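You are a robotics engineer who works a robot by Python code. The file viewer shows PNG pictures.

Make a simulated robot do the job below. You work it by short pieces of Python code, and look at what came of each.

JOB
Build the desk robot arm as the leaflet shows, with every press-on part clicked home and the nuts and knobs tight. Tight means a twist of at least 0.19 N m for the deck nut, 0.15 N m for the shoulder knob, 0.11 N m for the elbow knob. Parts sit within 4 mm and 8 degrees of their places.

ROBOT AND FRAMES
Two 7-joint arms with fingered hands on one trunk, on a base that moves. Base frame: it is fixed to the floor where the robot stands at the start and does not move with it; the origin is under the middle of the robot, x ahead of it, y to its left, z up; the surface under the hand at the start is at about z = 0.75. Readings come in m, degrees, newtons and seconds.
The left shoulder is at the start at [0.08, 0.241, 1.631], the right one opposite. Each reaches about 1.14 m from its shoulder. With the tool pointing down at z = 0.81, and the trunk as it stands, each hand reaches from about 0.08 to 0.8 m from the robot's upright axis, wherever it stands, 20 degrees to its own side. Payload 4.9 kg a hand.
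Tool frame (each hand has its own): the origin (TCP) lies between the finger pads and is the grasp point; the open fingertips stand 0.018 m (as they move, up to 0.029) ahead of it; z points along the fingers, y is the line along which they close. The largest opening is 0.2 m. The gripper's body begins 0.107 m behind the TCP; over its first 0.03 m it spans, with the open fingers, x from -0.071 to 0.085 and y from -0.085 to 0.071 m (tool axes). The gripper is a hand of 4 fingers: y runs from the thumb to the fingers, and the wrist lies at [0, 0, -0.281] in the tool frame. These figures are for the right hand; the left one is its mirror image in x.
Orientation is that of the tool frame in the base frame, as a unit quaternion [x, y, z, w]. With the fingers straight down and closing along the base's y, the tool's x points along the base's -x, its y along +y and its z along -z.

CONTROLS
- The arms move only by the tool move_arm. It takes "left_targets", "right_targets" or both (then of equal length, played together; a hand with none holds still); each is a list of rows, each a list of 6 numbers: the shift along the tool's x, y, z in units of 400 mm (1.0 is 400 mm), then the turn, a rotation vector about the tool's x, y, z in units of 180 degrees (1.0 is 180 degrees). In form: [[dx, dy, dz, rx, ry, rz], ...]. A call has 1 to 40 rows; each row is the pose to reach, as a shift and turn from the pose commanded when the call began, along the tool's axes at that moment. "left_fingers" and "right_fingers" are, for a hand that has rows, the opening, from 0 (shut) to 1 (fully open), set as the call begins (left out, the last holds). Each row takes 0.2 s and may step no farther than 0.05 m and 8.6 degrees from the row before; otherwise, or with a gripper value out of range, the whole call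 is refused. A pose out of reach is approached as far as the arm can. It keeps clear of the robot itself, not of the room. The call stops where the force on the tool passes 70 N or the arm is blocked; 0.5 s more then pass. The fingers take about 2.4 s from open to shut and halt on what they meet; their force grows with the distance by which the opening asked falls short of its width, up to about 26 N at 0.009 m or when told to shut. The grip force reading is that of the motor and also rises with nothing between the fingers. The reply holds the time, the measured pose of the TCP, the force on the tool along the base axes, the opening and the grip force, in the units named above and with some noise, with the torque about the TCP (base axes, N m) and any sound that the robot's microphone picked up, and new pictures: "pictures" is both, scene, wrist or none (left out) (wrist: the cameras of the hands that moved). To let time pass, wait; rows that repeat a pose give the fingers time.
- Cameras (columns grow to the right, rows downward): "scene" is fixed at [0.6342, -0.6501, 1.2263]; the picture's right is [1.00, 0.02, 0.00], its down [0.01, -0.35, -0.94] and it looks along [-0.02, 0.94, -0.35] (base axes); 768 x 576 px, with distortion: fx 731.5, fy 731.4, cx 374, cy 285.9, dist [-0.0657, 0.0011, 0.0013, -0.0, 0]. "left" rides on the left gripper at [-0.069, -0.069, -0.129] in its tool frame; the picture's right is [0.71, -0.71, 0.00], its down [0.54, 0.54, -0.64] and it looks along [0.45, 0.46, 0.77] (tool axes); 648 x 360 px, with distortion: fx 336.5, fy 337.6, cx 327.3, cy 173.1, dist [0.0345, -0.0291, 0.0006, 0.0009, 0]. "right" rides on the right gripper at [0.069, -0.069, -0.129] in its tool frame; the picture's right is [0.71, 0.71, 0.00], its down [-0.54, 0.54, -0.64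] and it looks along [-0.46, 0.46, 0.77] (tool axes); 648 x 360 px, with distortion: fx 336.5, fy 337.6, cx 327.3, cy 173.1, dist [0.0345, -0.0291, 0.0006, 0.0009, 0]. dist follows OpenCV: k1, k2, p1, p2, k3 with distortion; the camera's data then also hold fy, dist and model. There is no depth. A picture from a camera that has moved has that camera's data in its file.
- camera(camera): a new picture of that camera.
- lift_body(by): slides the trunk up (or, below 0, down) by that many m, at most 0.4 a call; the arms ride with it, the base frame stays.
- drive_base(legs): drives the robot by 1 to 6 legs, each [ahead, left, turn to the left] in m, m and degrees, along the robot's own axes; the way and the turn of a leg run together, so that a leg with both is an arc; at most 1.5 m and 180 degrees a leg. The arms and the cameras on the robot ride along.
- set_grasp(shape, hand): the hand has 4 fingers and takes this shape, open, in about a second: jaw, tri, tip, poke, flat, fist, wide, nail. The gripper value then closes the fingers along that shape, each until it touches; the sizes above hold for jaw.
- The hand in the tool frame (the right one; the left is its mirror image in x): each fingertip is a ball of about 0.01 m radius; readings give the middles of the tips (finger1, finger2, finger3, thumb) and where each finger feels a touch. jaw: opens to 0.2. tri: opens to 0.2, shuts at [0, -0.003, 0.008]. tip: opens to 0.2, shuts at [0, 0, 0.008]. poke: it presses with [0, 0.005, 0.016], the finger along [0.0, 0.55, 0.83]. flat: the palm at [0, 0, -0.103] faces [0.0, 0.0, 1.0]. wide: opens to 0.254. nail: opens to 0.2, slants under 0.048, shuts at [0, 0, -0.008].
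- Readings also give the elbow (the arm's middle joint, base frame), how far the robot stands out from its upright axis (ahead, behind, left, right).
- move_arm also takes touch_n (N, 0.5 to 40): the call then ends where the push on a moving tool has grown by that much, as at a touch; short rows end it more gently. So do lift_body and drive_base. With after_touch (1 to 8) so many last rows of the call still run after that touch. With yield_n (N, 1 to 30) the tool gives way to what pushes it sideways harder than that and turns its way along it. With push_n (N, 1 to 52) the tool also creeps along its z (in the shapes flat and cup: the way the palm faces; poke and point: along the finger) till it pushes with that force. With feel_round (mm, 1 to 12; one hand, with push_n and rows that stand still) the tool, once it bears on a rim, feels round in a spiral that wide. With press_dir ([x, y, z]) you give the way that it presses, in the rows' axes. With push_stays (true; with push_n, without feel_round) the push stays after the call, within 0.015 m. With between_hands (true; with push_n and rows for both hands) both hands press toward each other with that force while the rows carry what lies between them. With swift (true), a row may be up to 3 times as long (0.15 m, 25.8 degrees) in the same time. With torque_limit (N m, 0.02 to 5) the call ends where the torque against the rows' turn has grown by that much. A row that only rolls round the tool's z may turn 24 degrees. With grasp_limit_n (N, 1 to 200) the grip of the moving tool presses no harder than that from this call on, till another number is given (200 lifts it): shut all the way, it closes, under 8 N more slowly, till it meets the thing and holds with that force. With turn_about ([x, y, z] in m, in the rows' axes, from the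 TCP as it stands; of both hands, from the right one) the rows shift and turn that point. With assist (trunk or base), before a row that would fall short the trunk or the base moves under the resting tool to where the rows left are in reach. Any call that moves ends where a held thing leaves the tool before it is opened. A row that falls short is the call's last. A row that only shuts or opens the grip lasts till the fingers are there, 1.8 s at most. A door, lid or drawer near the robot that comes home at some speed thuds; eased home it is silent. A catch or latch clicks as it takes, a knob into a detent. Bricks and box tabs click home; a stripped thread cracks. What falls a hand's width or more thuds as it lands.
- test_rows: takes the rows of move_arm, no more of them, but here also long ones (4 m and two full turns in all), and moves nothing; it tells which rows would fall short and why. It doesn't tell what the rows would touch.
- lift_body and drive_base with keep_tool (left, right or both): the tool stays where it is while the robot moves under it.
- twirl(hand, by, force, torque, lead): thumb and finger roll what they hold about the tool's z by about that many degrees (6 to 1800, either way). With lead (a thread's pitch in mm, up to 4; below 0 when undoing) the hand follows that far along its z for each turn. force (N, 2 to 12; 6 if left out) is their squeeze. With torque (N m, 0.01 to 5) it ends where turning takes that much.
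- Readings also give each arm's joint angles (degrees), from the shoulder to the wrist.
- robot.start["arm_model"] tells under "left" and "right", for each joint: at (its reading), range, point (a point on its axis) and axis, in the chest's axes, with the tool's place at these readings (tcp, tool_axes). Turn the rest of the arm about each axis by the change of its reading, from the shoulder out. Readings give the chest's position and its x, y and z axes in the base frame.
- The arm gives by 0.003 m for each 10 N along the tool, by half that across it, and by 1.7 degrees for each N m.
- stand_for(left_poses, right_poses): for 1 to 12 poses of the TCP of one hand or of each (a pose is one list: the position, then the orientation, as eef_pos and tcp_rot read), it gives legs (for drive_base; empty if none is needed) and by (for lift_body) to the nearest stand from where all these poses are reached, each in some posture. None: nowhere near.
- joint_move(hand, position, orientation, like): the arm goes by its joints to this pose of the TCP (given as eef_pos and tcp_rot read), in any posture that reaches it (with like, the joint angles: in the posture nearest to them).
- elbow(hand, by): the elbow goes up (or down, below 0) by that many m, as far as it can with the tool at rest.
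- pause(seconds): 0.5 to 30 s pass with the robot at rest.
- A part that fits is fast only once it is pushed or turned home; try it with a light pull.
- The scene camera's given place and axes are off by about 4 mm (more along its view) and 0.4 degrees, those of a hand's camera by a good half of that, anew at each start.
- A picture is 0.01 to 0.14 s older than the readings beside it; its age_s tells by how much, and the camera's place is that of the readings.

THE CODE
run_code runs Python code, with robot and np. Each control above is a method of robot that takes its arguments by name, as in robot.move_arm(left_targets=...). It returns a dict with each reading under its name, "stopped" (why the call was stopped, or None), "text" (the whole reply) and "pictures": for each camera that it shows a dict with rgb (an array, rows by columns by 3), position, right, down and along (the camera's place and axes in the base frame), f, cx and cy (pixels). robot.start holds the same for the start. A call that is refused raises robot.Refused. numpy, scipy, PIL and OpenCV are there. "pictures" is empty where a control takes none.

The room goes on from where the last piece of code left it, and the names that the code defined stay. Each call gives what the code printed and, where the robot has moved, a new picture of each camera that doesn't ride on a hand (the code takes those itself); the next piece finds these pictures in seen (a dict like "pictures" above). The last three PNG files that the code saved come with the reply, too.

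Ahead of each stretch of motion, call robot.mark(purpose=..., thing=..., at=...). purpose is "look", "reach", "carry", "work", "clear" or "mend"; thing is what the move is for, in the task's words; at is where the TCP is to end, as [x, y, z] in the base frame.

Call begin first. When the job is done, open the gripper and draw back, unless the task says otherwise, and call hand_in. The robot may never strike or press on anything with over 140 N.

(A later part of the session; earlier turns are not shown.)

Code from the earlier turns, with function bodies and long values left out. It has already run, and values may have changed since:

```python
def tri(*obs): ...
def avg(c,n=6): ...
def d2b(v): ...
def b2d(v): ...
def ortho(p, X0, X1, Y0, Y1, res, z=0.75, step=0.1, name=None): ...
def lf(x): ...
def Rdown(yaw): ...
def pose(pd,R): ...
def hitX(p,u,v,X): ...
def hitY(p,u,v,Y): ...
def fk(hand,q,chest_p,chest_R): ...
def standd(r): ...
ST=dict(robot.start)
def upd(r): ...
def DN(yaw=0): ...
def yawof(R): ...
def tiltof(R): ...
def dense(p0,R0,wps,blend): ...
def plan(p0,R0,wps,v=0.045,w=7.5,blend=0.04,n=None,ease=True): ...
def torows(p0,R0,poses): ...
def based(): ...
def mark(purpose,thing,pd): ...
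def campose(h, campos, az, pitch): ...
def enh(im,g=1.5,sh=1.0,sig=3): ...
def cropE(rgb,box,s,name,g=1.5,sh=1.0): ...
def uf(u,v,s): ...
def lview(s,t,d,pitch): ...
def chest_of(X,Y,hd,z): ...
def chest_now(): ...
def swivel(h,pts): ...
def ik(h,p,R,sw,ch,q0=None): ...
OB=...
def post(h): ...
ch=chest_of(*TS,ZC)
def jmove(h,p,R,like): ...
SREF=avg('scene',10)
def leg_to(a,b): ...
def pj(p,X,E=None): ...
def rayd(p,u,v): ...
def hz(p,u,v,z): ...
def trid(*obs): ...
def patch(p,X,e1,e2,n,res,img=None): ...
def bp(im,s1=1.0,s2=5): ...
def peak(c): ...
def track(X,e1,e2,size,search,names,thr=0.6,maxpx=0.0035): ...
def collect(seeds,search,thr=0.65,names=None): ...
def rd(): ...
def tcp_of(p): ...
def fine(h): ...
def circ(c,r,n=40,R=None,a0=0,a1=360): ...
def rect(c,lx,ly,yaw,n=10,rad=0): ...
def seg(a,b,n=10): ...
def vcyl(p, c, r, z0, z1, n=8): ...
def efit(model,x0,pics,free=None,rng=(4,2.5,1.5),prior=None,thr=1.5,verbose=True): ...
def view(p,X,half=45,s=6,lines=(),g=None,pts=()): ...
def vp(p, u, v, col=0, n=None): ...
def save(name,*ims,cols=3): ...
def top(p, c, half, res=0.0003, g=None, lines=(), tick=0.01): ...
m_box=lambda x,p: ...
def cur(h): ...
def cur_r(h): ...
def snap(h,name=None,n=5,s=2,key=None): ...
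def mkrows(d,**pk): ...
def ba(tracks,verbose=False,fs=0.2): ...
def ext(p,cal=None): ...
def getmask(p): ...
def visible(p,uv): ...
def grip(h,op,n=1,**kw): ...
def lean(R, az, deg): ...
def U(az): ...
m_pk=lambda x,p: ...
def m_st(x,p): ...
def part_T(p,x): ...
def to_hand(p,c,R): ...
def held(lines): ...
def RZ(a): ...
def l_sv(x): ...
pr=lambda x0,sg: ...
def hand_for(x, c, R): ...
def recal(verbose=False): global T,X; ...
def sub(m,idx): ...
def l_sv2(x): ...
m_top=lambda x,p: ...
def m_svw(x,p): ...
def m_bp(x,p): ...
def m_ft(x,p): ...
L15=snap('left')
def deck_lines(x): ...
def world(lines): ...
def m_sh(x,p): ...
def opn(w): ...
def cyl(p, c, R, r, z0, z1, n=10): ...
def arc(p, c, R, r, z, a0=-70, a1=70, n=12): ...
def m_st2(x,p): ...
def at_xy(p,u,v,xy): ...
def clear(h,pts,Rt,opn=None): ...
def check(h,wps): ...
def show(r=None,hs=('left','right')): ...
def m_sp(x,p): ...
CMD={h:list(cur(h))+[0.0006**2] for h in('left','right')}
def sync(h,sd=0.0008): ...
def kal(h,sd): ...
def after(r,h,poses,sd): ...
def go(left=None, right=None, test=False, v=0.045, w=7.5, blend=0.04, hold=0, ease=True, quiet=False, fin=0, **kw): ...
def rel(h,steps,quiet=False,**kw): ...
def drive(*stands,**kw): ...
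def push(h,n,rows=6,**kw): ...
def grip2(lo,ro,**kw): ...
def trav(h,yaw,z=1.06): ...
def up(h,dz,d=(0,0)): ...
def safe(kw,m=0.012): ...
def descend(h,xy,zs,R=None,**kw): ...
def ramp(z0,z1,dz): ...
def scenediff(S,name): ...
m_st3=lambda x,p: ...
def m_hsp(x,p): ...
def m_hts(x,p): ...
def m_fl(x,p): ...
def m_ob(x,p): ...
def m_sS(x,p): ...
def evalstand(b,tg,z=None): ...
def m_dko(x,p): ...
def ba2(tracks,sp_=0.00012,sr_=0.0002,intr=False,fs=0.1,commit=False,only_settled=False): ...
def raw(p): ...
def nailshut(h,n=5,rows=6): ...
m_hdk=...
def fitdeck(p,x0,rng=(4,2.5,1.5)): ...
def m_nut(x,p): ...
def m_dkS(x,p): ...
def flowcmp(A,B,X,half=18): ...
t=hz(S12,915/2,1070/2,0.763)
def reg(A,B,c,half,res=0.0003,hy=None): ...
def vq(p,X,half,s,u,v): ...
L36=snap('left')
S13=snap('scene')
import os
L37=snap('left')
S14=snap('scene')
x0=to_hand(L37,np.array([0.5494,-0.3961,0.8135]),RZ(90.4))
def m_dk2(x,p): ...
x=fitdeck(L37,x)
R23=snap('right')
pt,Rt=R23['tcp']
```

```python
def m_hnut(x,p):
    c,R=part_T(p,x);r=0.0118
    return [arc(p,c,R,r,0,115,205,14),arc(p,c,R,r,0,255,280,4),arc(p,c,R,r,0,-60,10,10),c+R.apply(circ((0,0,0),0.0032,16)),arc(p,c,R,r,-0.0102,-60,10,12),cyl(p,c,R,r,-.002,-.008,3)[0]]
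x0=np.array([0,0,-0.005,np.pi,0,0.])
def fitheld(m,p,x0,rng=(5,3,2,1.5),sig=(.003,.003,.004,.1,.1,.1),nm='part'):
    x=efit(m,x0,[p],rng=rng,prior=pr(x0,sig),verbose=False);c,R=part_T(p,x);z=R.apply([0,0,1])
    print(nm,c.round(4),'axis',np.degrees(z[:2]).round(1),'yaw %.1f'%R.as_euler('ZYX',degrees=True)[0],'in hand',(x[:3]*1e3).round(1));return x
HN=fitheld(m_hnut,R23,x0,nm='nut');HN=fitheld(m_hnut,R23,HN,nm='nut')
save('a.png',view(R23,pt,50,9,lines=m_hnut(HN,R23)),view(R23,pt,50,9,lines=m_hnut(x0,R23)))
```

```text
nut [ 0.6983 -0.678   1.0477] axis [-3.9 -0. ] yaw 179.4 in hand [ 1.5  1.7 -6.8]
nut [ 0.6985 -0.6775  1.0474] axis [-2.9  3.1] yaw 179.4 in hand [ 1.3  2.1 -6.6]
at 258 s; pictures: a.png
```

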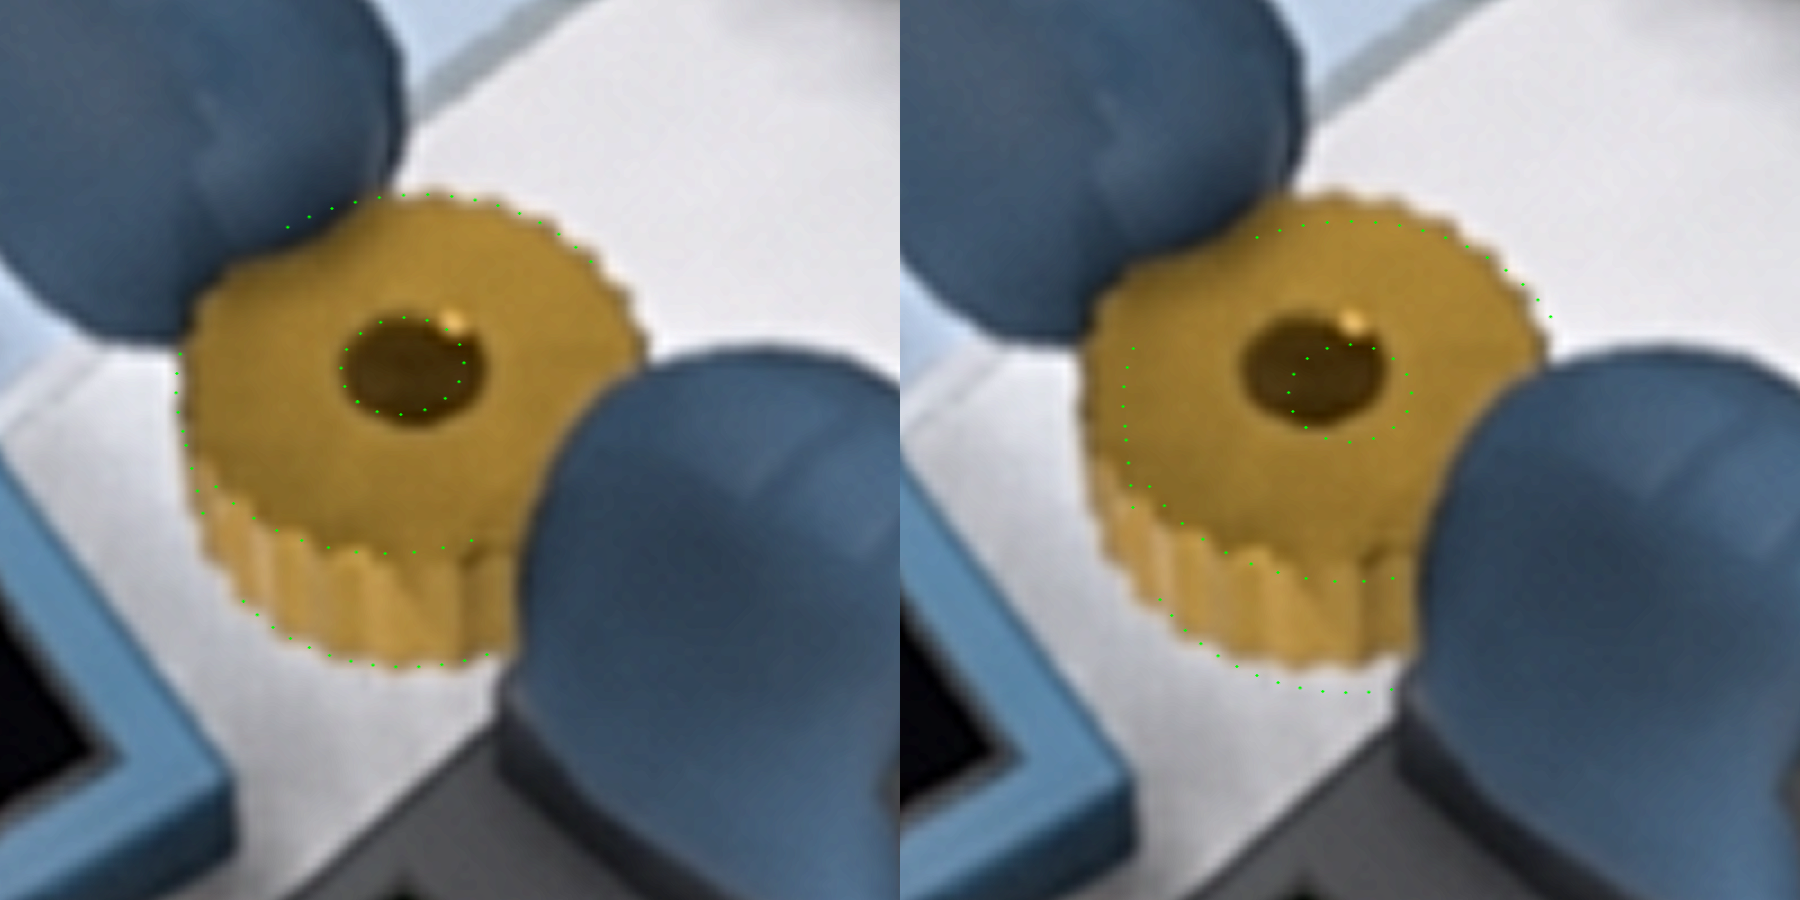

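```python
NR,NH,NT=0.0118,0.0037,0.0102
def m_hnut(x,p):
    c,R=part_T(p,x);r=NR;sg=1 if p['cam']=='right' else -1
    A=lambda z,a0,a1,n: arc(p,c,R,r,z,sg*a0,sg*a1,n)
    return [A(0,100,185,14),A(0,262,285,4),A(0,-60,15,10),c+R.apply(circ((0,0,0),NH,16)),A(-NT,-60,15,12),cyl(p,c,R,r,-.002,-.008,3)[0 if sg>0 else 1]]
x0=np.array([0.001,0.001,-0.007,np.pi,0,0.])
HN=fitheld(m_hnut,R23,x0,nm='nut',sig=(.003,.001,.004,.03,.1,.1));HN=fitheld(m_hnut,R23,HN,nm='nut',rng=(2,1.5),sig=(.003,.001,.004,.03,.1,.1))
save('a.png',view(R23,pt,50,9,lines=m_hnut(HN,R23)))
```

```text
nut [ 0.6984 -0.6784  1.0481] axis [-1.4 -0.5] yaw 179.8 in hand [ 1.5  1.2 -7.3]
nut [ 0.6984 -0.6784  1.048 ] axis [-1.4 -0.5] yaw 179.8 in hand [ 1.4  1.3 -7.2]
at 258 s; pictures: a.png
```

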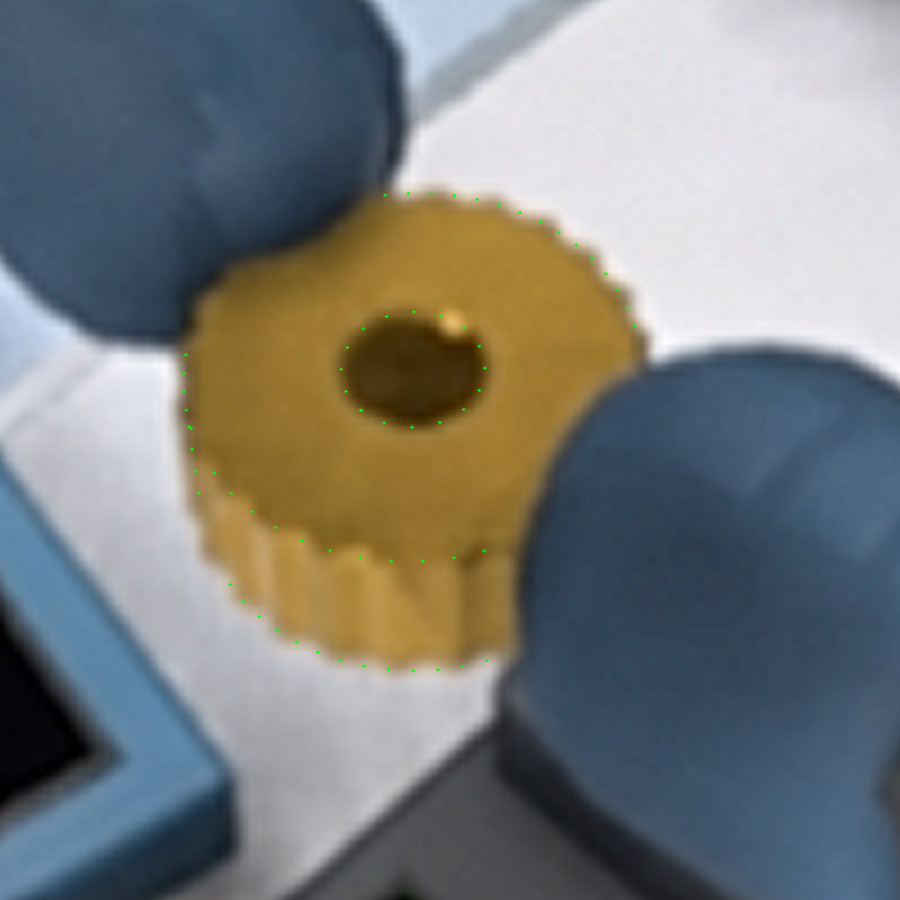

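```python
STR=np.array([0.5884,-0.4320]);STF=np.array([0.5105,-0.4327]);STS=np.array([0.5491,-0.3503]);AX=np.array([0.5493,-0.3962])
pl=CMD['left'][0]
ph,Rh=hand_for(HN,np.r_[STR,0.823+NT+0.012],RZ(180));print(ph,Rh.as_euler('xyz',degrees=True))
wl=[up('left',0.06),(np.array([0.57,-0.33,1.0]),DN(-160)),trav('left',-115)]
safe(dict(left=wl))
mark('clear','deck',wl[-1][0])
go(left=wl)
wr=[(np.array([0.60,-0.46,0.93]),Rh),(ph,Rh)]
safe(dict(right=wr))
mark('carry','deck nut',ph)
go(right=wr,fin=1,hold=2)
R24=snap('right');S15=snap('scene')
HN=fitheld(m_hnut,R24,HN,nm='nut',rng=(2,1.5),sig=(.003,.001,.004,.03,.1,.1))
save('a.png',view(R24,np.r_[STR,0.83],80,6,lines=m_hnut(HN,R24),pts=[np.r_[STR,0.823],np.r_[STF,0.823],np.r_[STS,0.823]]),view(S15,(0.57,-0.41,0.825),70,6.8))
```

```text
[ 0.5896 -0.4333  0.838 ] [-179.7181   -1.5717  179.9506]
 check left ('plant', 0.069) monitor 0.289 ikerr 0.00 q [  70   90 -103  122   83  -79   42]
16 every row is in reach
L t262.0 [0.7222 0.0076 1.057 ] yaw -114.9 tilt 0.2 F [ 0.7 -0.1  0.1] M [ 0.04 -0.    0.  ] op 0.0401 g 0.1  sw 106 q7 44
   err [[1.6, -0.6, -3.0]]
 check right ('plant', 0.197) monitor 0.96 ikerr 0.00 q [  38   75 -122  109   65  -68  -23]
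11 every row is in reach
R t265.7 [ 0.5891 -0.4311  0.8378] yaw -0.2 tilt 1.7 F [-0.   0.  -0.7] M [-0.04 -0.02 -0.01] op 0.0199 g 8.6 touch - (2.9,14.0,-7.1) - (2.1,-11.8,-6.8) sw 92 q7 -25
   err [[-0.5, 2.2, -0.2]]
nut [ 0.5871 -0.4301  0.8453] axis [1.6 0.8] yaw 179.9 in hand [ 2.3  1.  -7.4]
at 266 s; pictures: scene, a.png
```

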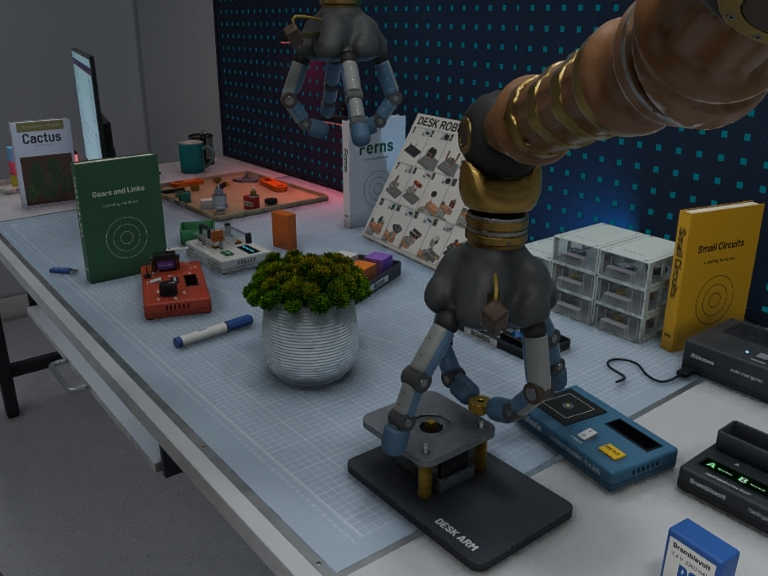

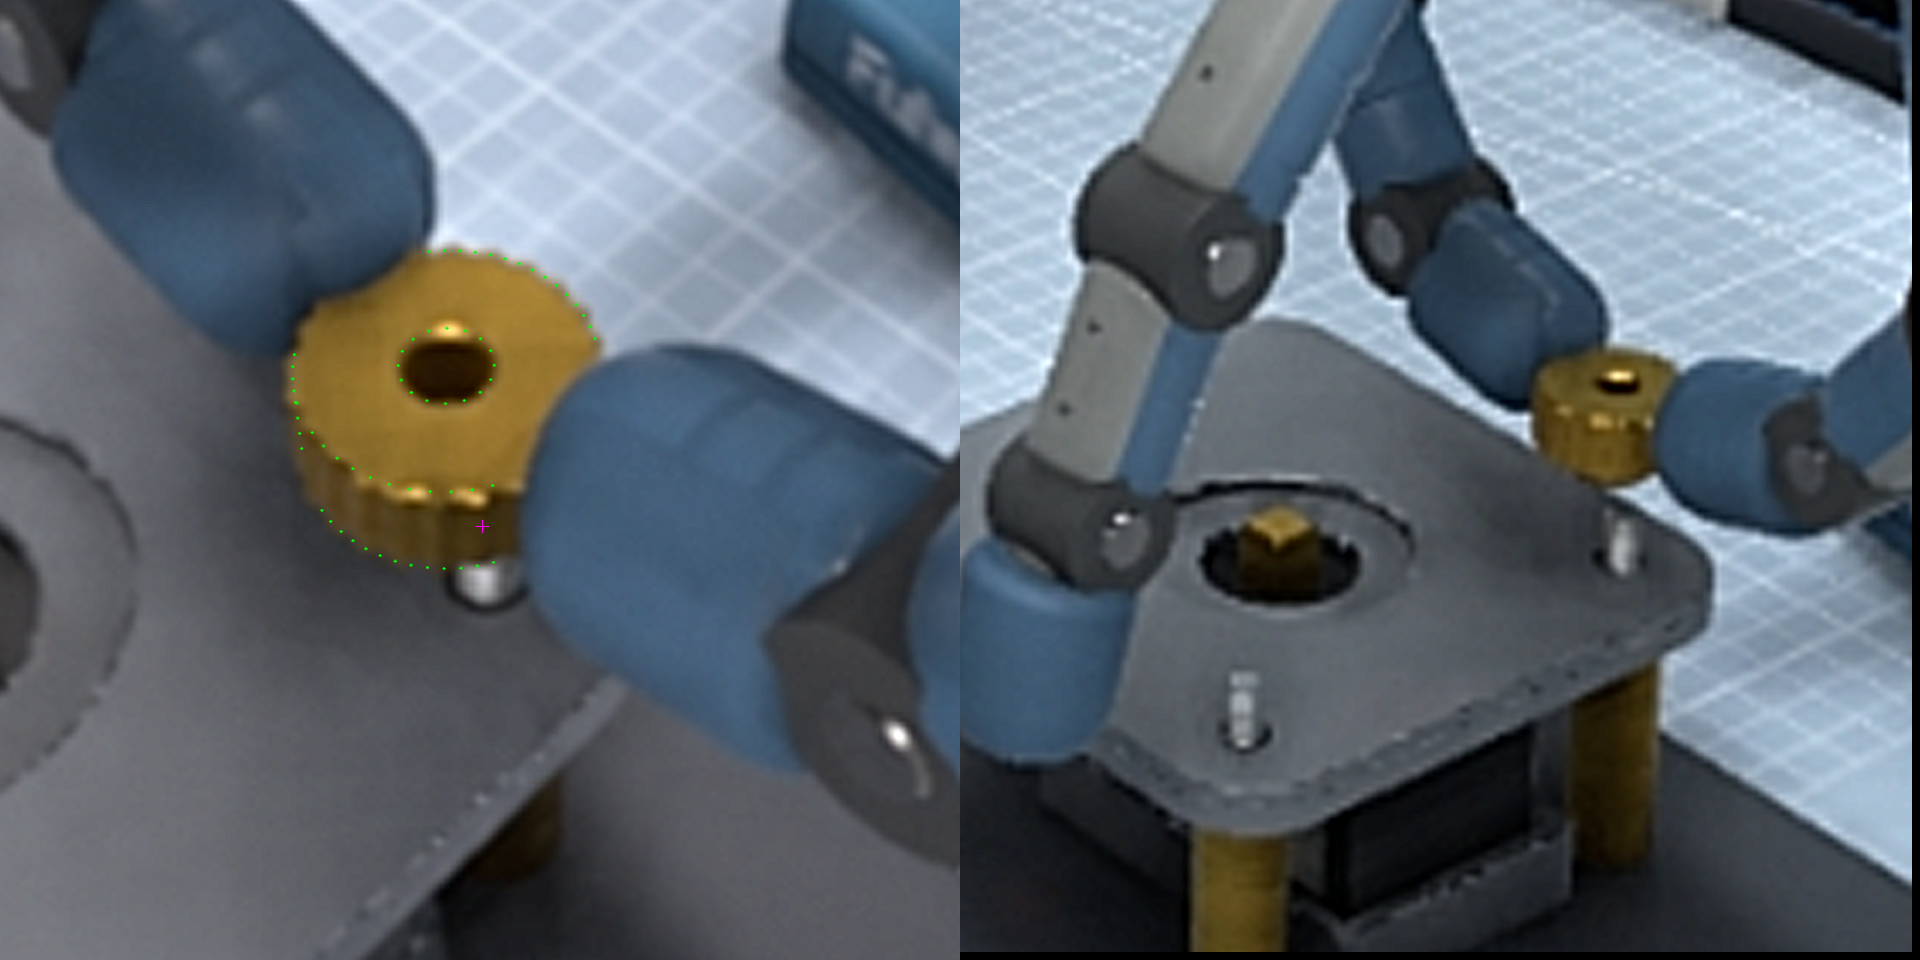

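```python
Rh=DN(0);off=Rh.apply(np.r_[0.002,0.001,-0.0073]);xy=STR-off[:2]
print(CMD['right'][0],xy)
mark('carry','deck nut',np.r_[xy,0.822])
r=descend('right',xy,ramp(0.838,0.828,0.0035)+ramp(0.828,0.816,0.0015),R=Rh,touch_n=2.5)
R25=snap('right');S16=snap('scene')
x=fitheld(m_hnut,R25,HN,nm='nut',rng=(3,2,1.5),sig=(.003,.001,.004,.03,.1,.1))
save('a.png',view(R25,np.r_[STR,0.83],80,6,lines=m_hnut(x,R25),pts=[np.r_[STR,0.823]]),view(S16,(0.585,-0.43,0.825),40,12))
```

```text
[ 0.5894 -0.4324  0.8379] [ 0.5904 -0.433 ]
STOPPED: stopped in row 7 (right hand): the force on the tool changed by as much as was asked; the commanded pose now lies on the row's line, as far along as the tool got
R t267.7 [ 0.5904 -0.4327  0.823 ] yaw -0.1 tilt 0.4 F [2.7 1.5 0.1] M [0.01 0.04 0.03] op 0.0199 g 7.8 touch - (0.6,13.2,-7.4) - (0.6,-11.4,-6.9) sw 92 q7 -24
nut [ 0.5888 -0.4315  0.8304] axis [-1.7 -3.3] yaw -179.9 in hand [ 1.6  1.2 -7.4]
at 268 s; pictures: scene, a.png
```

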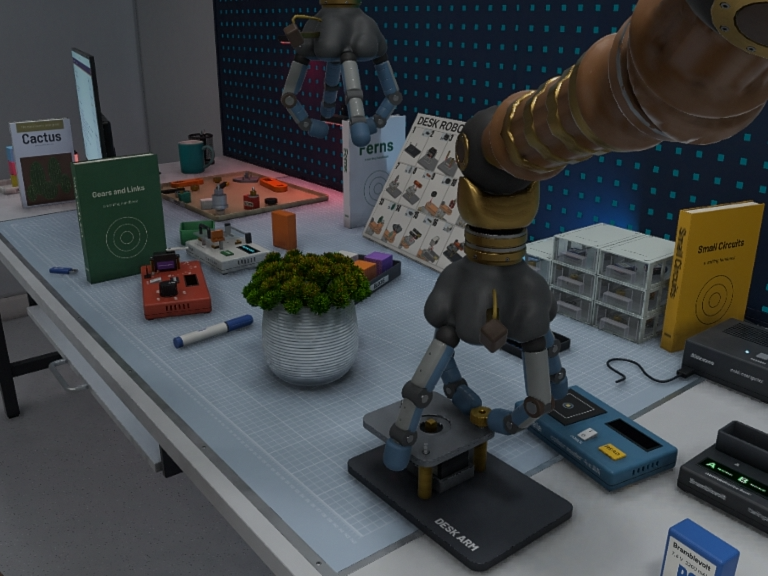

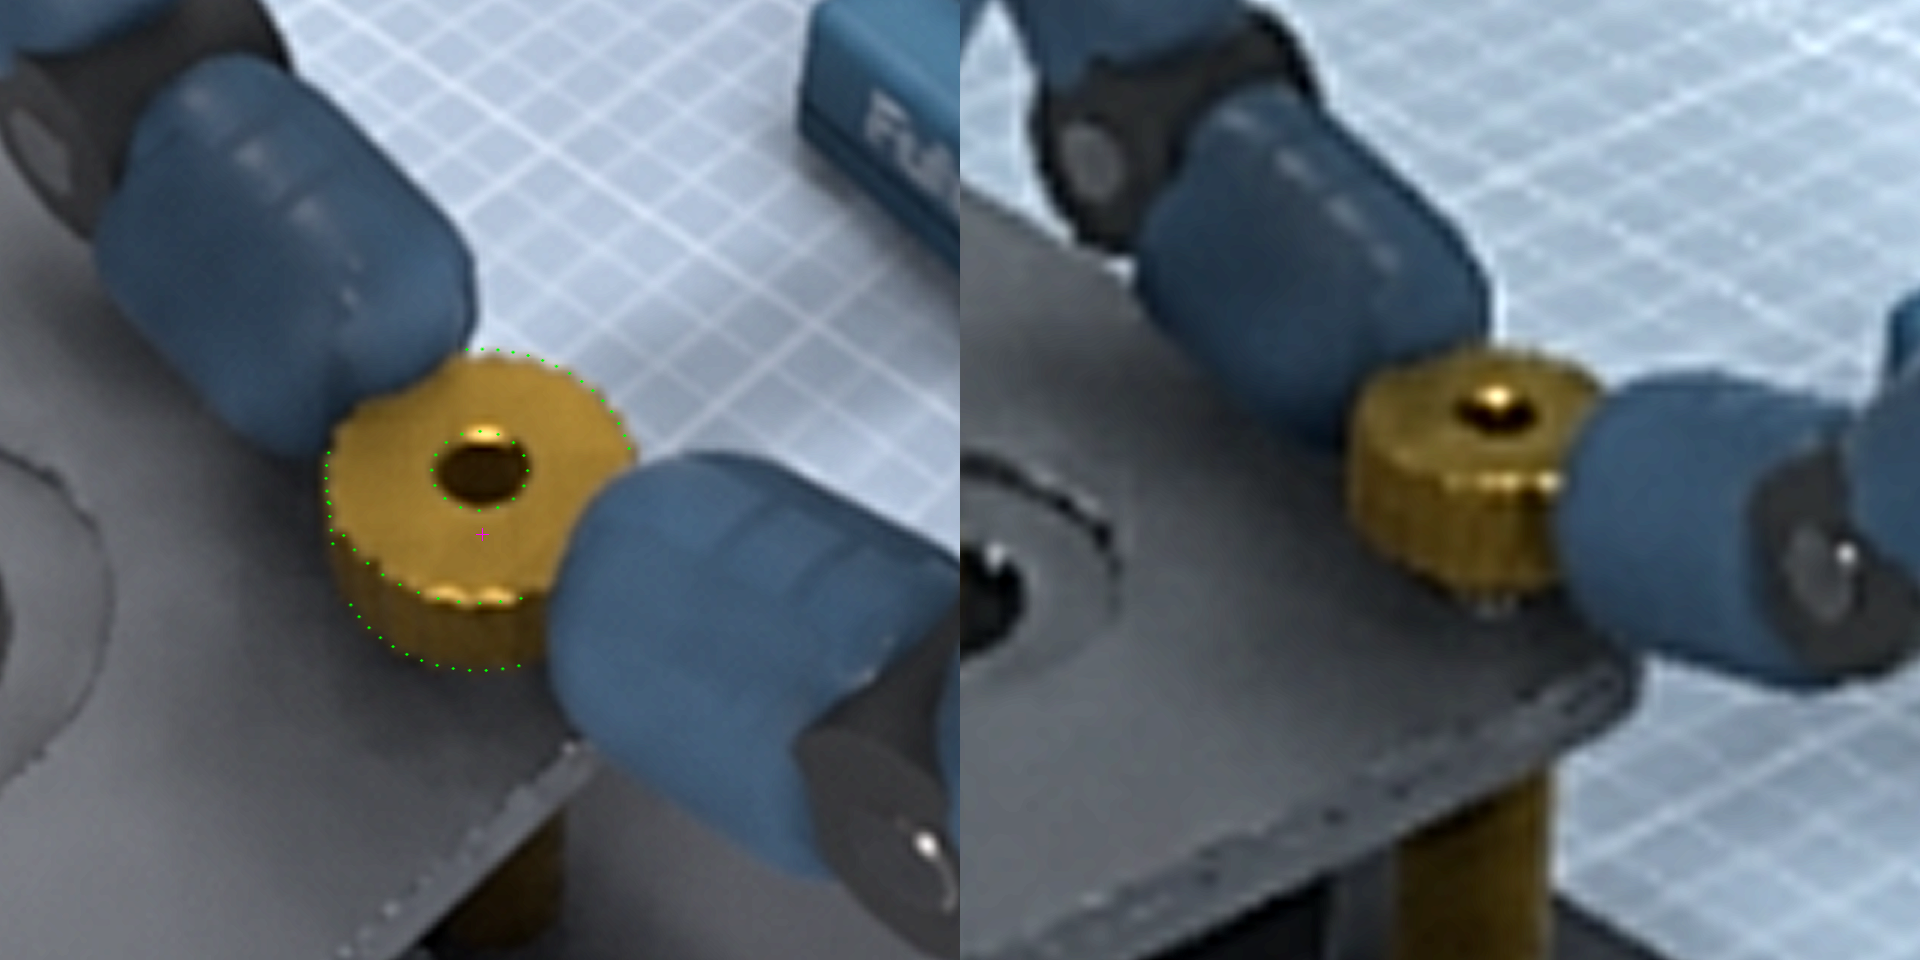

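```python
mark('work','deck nut',np.r_[STR,0.817])
r=upd(robot.twirl(hand='right',by=360,force=6,torque=0.1,lead=3));print(r['text']);show(r,('right',));sync('right')
R26=snap('right');S17=snap('scene')
x=fitheld(m_hnut,R26,HN,nm='nut',rng=(6,4,3,2,1.5),sig=(.003,.003,.004,.03,.03,.1))
print(flowcmp(SREF,S17,t))
save('a.png',view(R26,np.r_[STR,0.83],80,6,lines=m_hnut(x,R26),pts=[np.r_[STR,0.823]]),view(S17,(0.585,-0.43,0.825),40,12))
```

```text
t: 298.9
left_eef_pos: [0.5599, 0.4548, 1.0562]
left_tcp_rot: [0.62, 0.785, -0.001, 0.001]
left_force: [0.2, 1.5, 0.5]
left_mean force: [-0.02, 0.25, -0.1]
left_moment: [-0.01, 0.02, -0.04]
left_opening: 0.0401
left_grip_force: 0.1
left_shape: nail
left_fingertips: [[-0.1433, 0.0, -0.0107], [0.0003, 0.0301, -0.0076], [0.1457, 0.0001, -0.0134], [0.0001, -0.0298, -0.0076]]
left_joint angles: [67.5, 96.9, -107.7, 122.8, 86.2, -71.4, 43.4]
left_elbow: [0.1957, 0.6119, 1.4729]
right_eef_pos: [0.7297, 0.0258, 0.8316]
right_tcp_rot: [-0.268, 0.963, -0.002, -0.006]
right_force: [-0.3, -0.3, 0.0]
right_mean force: [0.02, -0.31, 0.14]
right_moment: [-0.04, 0.01, 0.03]
right_opening: 0.0274
right_grip_force: 0.1
right_shape: nail
right_fingertips: [[0.1464, 0.0001, -0.0128], [0.0, 0.0243, -0.0068], [-0.1388, -0.0004, -0.0072], [-0.0004, -0.0242, -0.0075]]
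right_joint angles: [58.5, 26.1, -93.4, 110.3, 27.6, -107.0, -52.3]
right_elbow: [0.5636, -0.3452, 1.0322]
trunk travel left (down, up): [-0.451, 0.389]
robot x, y, heading: [0.2054, -0.0893, 24.8]
stands out: [0.677, 0.3, 0.726, 0.469]
chest position: [0.2089, -0.0849, 1.4333]
chest axes: [[0.9073, 0.4204, -0.0036], [-0.4204, 0.9073, -0.0012], [0.0027, 0.0026, 1.0]]
stops so far: 1
fingers rolled: 360.0
strokes: 4
  * fingers rolled : 360.0
  * strokes : 4
R t298.9 [ 0.5869 -0.4336  0.83  ] yaw -7.4 tilt 0.7 F [-0.2 -0.3  0.1] M [-0.03  0.03  0.03] op 0.0274 g 0.1  sw 32 q7 -52
nut [ 0.5887 -0.4323  0.8286] axis [-2.2 -1.1] yaw 172.6 in hand [-1.6  1.5  1.4]
(array([-0.01,  0.03], dtype=float32), 0.999)
at 299 s; pictures: scene, a.png
```

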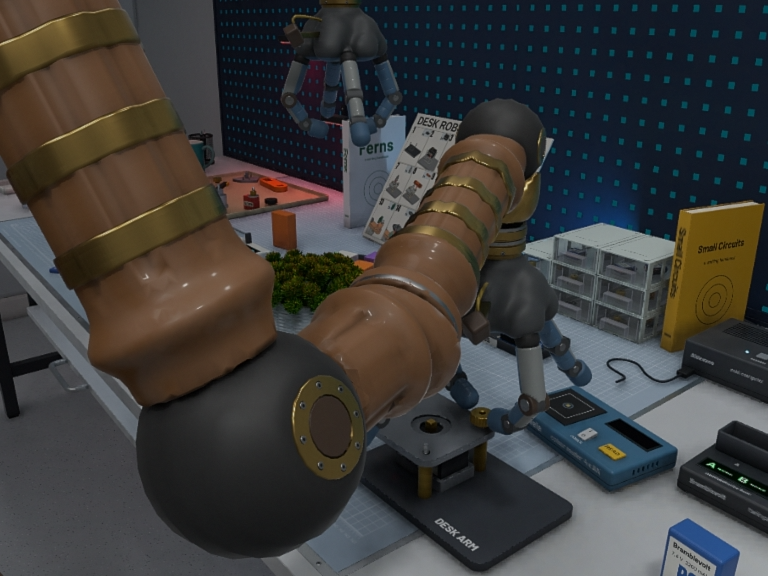

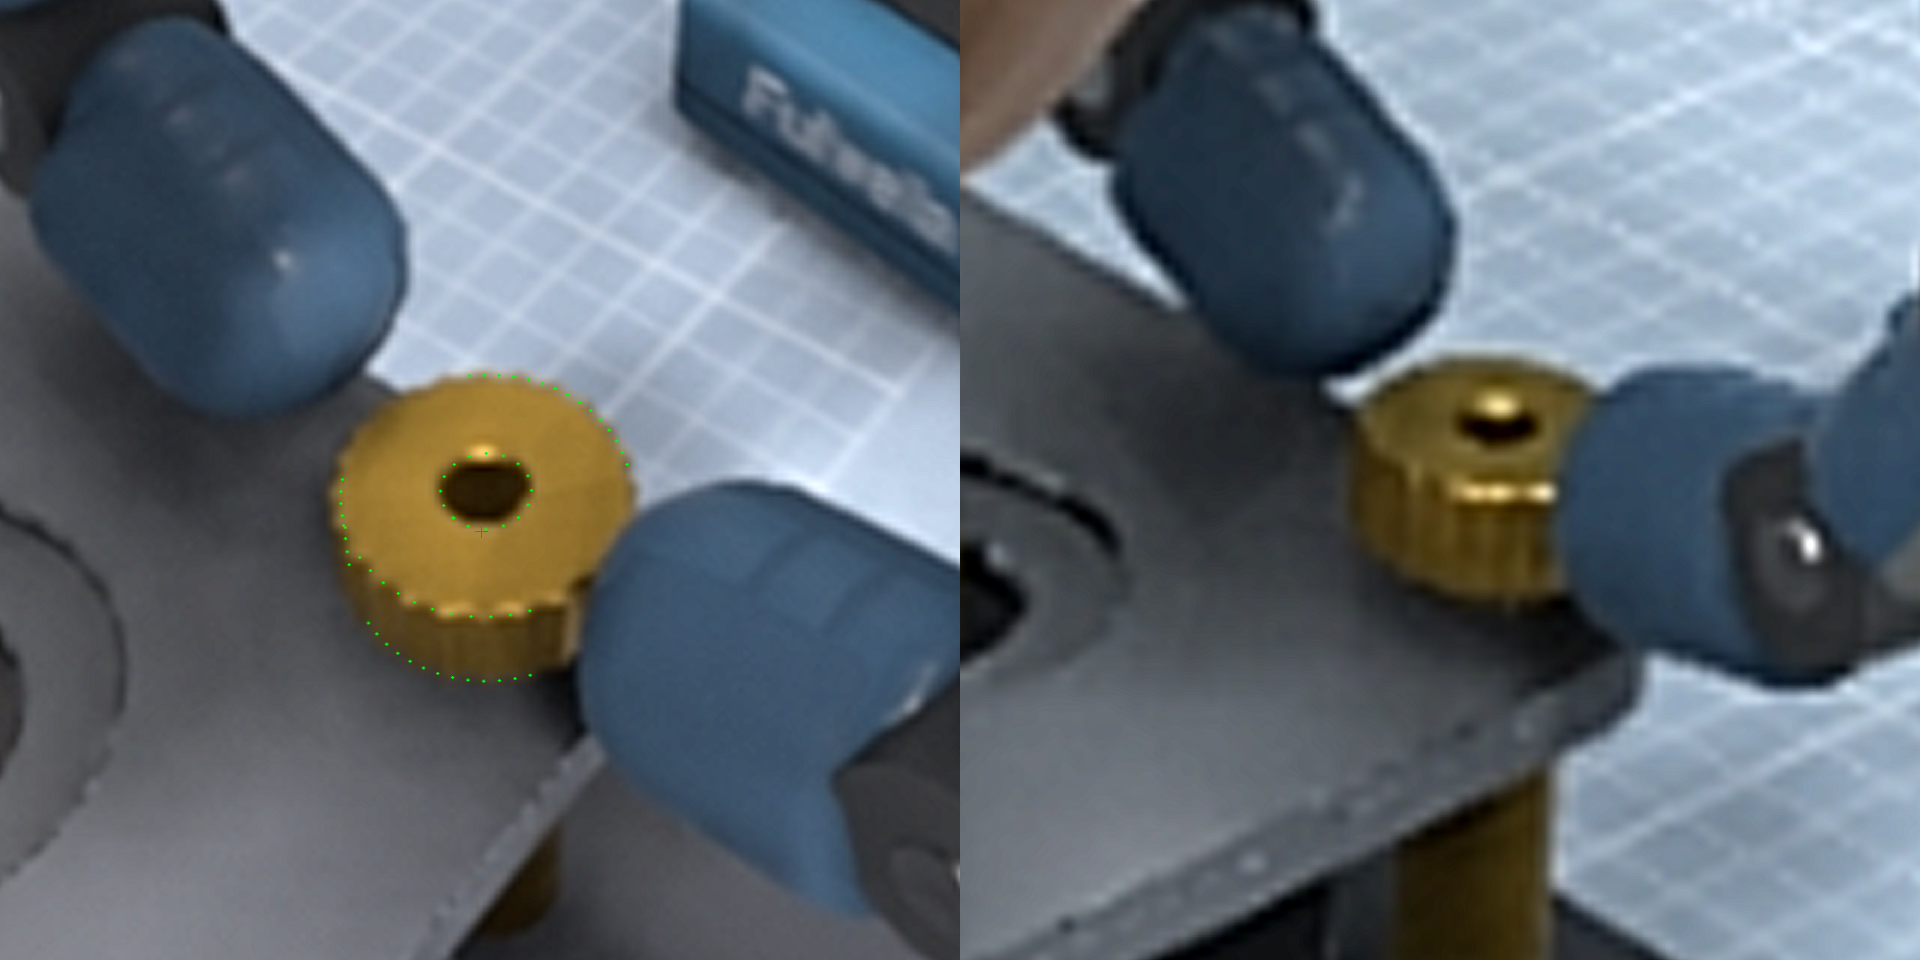

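```python
am=robot.start['arm_model']['right']
for j in am['joints'] if 'joints' in am else am: print(j)
print(post('right'),b2d(ST['right_elbow']))
for a in(-150,-130,-100,100,150,200,220):
    n=int(np.ceil(abs(a)/23));r=robot.test_rows(right_targets=[[0,0,0,0,0,a/180*(i+1)/n] for i in range(n)]);print(a,r['text'][:300].replace('\n',' | '))
```

```text
at
range
point
axis
slides
tcp
tool_axes
(np.float64(32.3), ('plant', 0.198, 0.962)) [ 0.2279 -0.6204  1.0322]
-150 every row is in reach | right fingertips at the last pose, as now bent (base frame): [[0.875, 0.029, 0.842], [0.73, 0.002, 0.838], [0.59, 0.024, 0.838], [0.729, 0.05, 0.837]]
-130 every row is in reach | right fingertips at the last pose, as now bent (base frame): [[0.867, -0.021, 0.843], [0.722, 0.004, 0.838], [0.598, 0.071, 0.838], [0.737, 0.049, 0.837]]
-100 every row is in reach | right fingertips at the last pose, as now bent (base frame): [[0.825, -0.084, 0.844], [0.711, 0.01, 0.838], [0.638, 0.131, 0.837], [0.747, 0.042, 0.837]]
100 every row is in reach | right fingertips at the last pose, as now bent (base frame): [[0.677, 0.162, 0.842], [0.752, 0.035, 0.837], [0.779, -0.103, 0.838], [0.707, 0.018, 0.838]]
150 every row is in reach | right fingertips at the last pose, as now bent (base frame): [[0.8, 0.154, 0.842], [0.75, 0.015, 0.837], [0.662, -0.095, 0.839], [0.708, 0.038, 0.837]]
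200 every row is in reach | right fingertips at the last pose, as now bent (base frame): [[0.873, 0.054, 0.842], [0.734, 0.003, 0.838], [0.593, 0.0, 0.839], [0.725, 0.05, 0.837]]
220 every row is in reach | right fingertips at the last pose, as now bent (base frame): [[0.874, 0.004, 0.843], [0.726, 0.002, 0.838], [0.592, 0.048, 0.838], [0.733, 0.05, 0.837]]
at 299 s; pictures: scene
```

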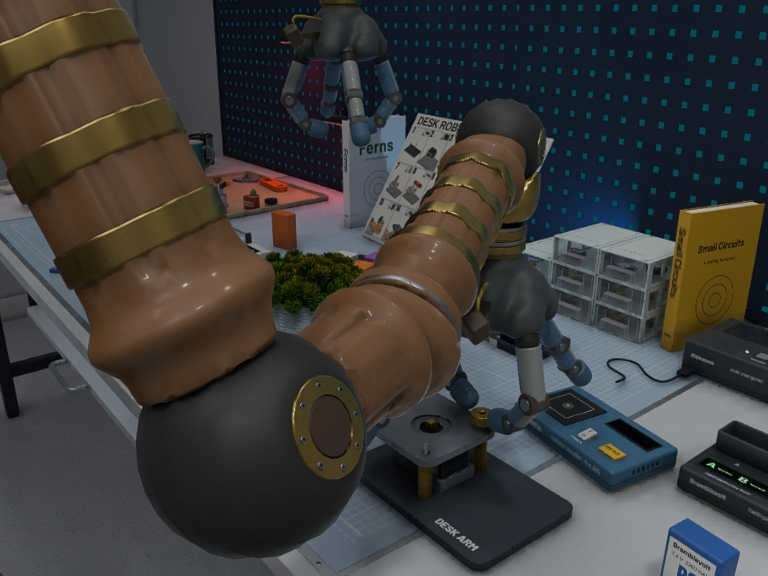

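```python
print(am['range']);print(am['at']);print(np.round(am['axis'],2));print(am['slides'])
q=np.array(ST['right_joint angles'],float);q2=q.copy();q2[6]+=10
ch=chest_now();print(yawof(fk('right',q,*ch)[1]),yawof(fk('right',q2,*ch)[1]))
print(OB)
save('a.png',view(R23,R23['tcp'][0],40,7),view(R25,np.r_[STR,0.828],40,7),view(R26,np.r_[STR,0.828],40,7))
save('b.png',view(L37,np.r_[STS,0.819],25,16),view(L15,np.r_[STF,0.819],25,16))
```

```text
[[-107.0, 107.0], [-66.0, 124.0], [-147.0, 147.0], [2.0, 147.0], [-164.0, 164.0], [-115.0, 115.0], [-172.0, 172.0]]
[-22.65, 5.01, -8.25, 106.28, 0.74, -111.14, -58.86]
[[ 0.    0.   -1.  ]
 [ 0.39 -0.92 -0.  ]
 [ 0.08  0.04 -1.  ]
 [ 0.51 -0.86  0.01]
 [ 0.8   0.48  0.36]
 [ 0.52 -0.86  0.  ]
 [ 0.    0.   -1.  ]]
[False, False, False, False, False, False, False]
Traceback (most recent call last):
  File "code112", line 3, in <module>
    ch=chest_now();print(yawof(fk('right',q,*ch)[1]),yawof(fk('right',q2,*ch)[1]))
                         ~~~~~^^^^^^^^^^^^^^^^^^^^^^
  File "code7", line 15, in yawof
    y=R.apply([0,1,0]);return np.degrees(np.arctan2(y[1],y[0]))-90
      ^^^^^^^
AttributeError: 'numpy.ndarray' object has no attribute 'apply'
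at 299 s; pictures: none, as the robot has not moved
```

```python
STR=np.array([0.5887,-0.4320]);ZD=0.8137
mark('reach','deck nut',np.r_[STR,0.834])
go(right=[(np.r_[STR,0.865],DN(-5))],v=0.03)
r=upd(robot.set_grasp(shape='jaw',hand='right'));show(r,('right',))
r=upd(robot.elbow(hand='right',by=0.33));show(r,('right',));print(ST['right_joint angles'],ST['right_elbow'])
print(CMD['right'][0],cur('right')[0])
```

```text
R t299.7 [ 0.5885 -0.4325  0.8646] yaw -4.8 tilt 0.2 F [ 1.  -0.9 -0.1] M [ 0.   -0.01  0.  ] op 0.0274 g 0.1  sw 36 q7 -50
   err [[-0.2, -0.5, -0.4]]
R t300.6 [ 0.5894 -0.4301  0.866 ] yaw -4.7 tilt 0.2 F [ 0.  -0.4 -1.1] M [-0.02 -0.01  0.05] op 0.1936 g 0.1  sw 36 q7 -50
R t304.1 [ 0.5895 -0.4303  0.866 ] yaw -4.7 tilt 0.1 F [0.2 0.5 0.7] M [-0.01 -0.04  0.  ] op 0.199 g 0.1  sw 111 q7 -10
[33.0, 86.4, -127.6, 113.9, 68.6, -58.1, -10.3] [0.8236, -0.3021, 1.3808]
[ 0.5887 -0.4321  0.8649] [ 0.5895 -0.4303  0.866 ]
at 304 s; pictures: scene
```

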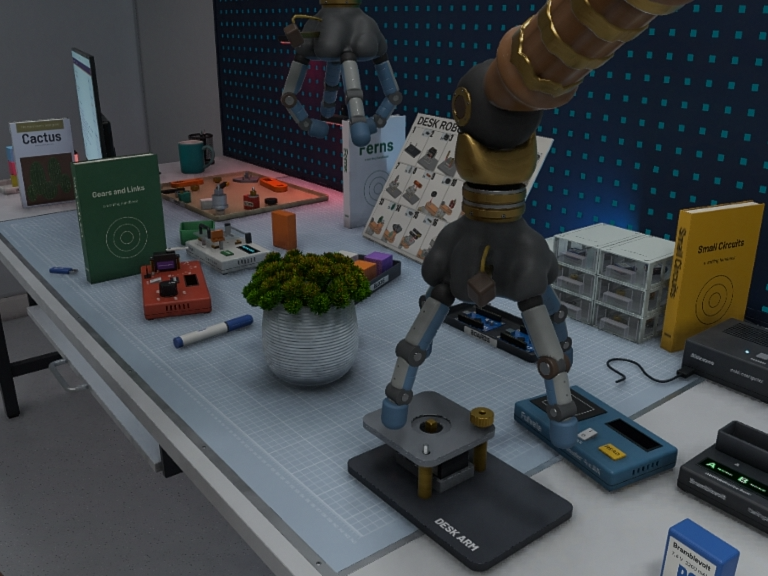

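```python
def roll(h,a,step=23.5,quiet=False,ease=True,**kw):
    # a>0: clockwise seen from above (tightens)
    n=int(np.ceil(abs(a)/step))+(1 if ease else 0);w=np.ones(n)
    if ease and n>=3: w[0]=.5;w[-1]=.5
    A=np.cumsum(w)/w.sum()*a;q0=ST[h+'_joint angles'][6];R0=CMD[h][1];y0=yawof(cur(h)[1])
    r=upd(robot.move_arm(**{h+'_targets':[[0,0,0,0,0,float(x/180)] for x in A]},**kw))
    if r['stopped']:
        d=(y0-yawof(cur(h)[1]));dq=ST[h+'_joint angles'][6]-q0;d=d+360*np.round((dq-d)/360);CMD[h][1]=R0*RZ(d);r['turned']=d
    else: CMD[h][1]=R0*RZ(a);r['turned']=a
    if not quiet: show(r,(h,))
    return r
mark('reach','deck nut',np.r_[STR,0.8345])
r=roll('right',-138,right_fingers=opn(0.034));print(ST['right_joint angles'],ST['right_opening'])
```

```text
* turned : -138
R t306.1 [ 0.5902 -0.4308  0.8649] yaw -226.8 tilt 0.3 F [ 0.  -0.1 -0.3] M [-0.02  0.03 -0.01] op 0.0775 g 0.2  sw 130 q7 -141
[22.3, 97.4, -139.6, 113.7, 73.3, -42.2, -141.2] 0.0775
at 306 s; pictures: scene
```

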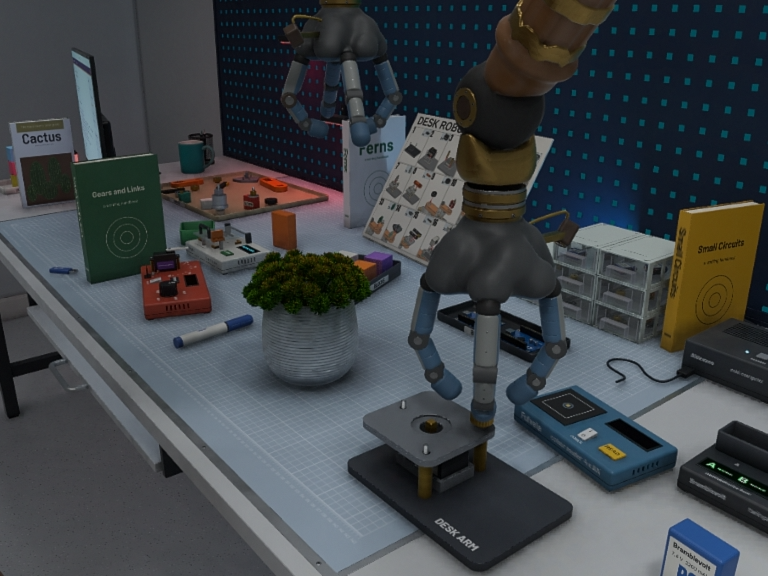

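```python
r=descend('right',STR,ramp(0.865,0.840,0.008)+[0.837,0.8352,0.8348],right_fingers=opn(0.034),touch_n=4)
print(ST['right_fingertips'])
mark('work','deck nut',np.r_[STR,0.8345])
r=grip('right',0.0,grasp_limit_n=6);print(ST['right_fingertips'])
R27=snap('right');S18=snap('scene')
save('a.png',view(R27,np.r_[STR,0.83],80,6,pts=[np.r_[STR,0.829]]),view(S18,(0.585,-0.43,0.825),40,12))
```

```text
R t309.0 [ 0.5907 -0.4313  0.8326] yaw -226.8 tilt 0.3 F [-0.1 -0.3  0.9] M [ 0.    0.   -0.02] op 0.0326 g 0.0  sw 122 q7 -144
[[0.026, 0.0001, 0.0078], [0.0002, 0.0263, 0.0077], [-0.0266, -0.0002, 0.0084], [-0.0005, -0.027, 0.0087]]
R t310.4 [ 0.5904 -0.4315  0.8325] yaw -226.8 tilt 0.3 F [-0.7 -0.1  0.2] M [0.01 0.04 0.  ] op 0.0182 g 4.5 touch (13.0,1.3,9.1) (-1.2,15.3,9.1) (-13.0,1.4,9.2) (0.9,-9.6,8.4) sw 122 q7 -144
[[0.0188, -0.0013, 0.0084], [-0.0001, 0.0221, 0.0087], [-0.0201, -0.0004, 0.0095], [0.0001, -0.0176, 0.0076]]
at 310 s; pictures: scene, a.png
```

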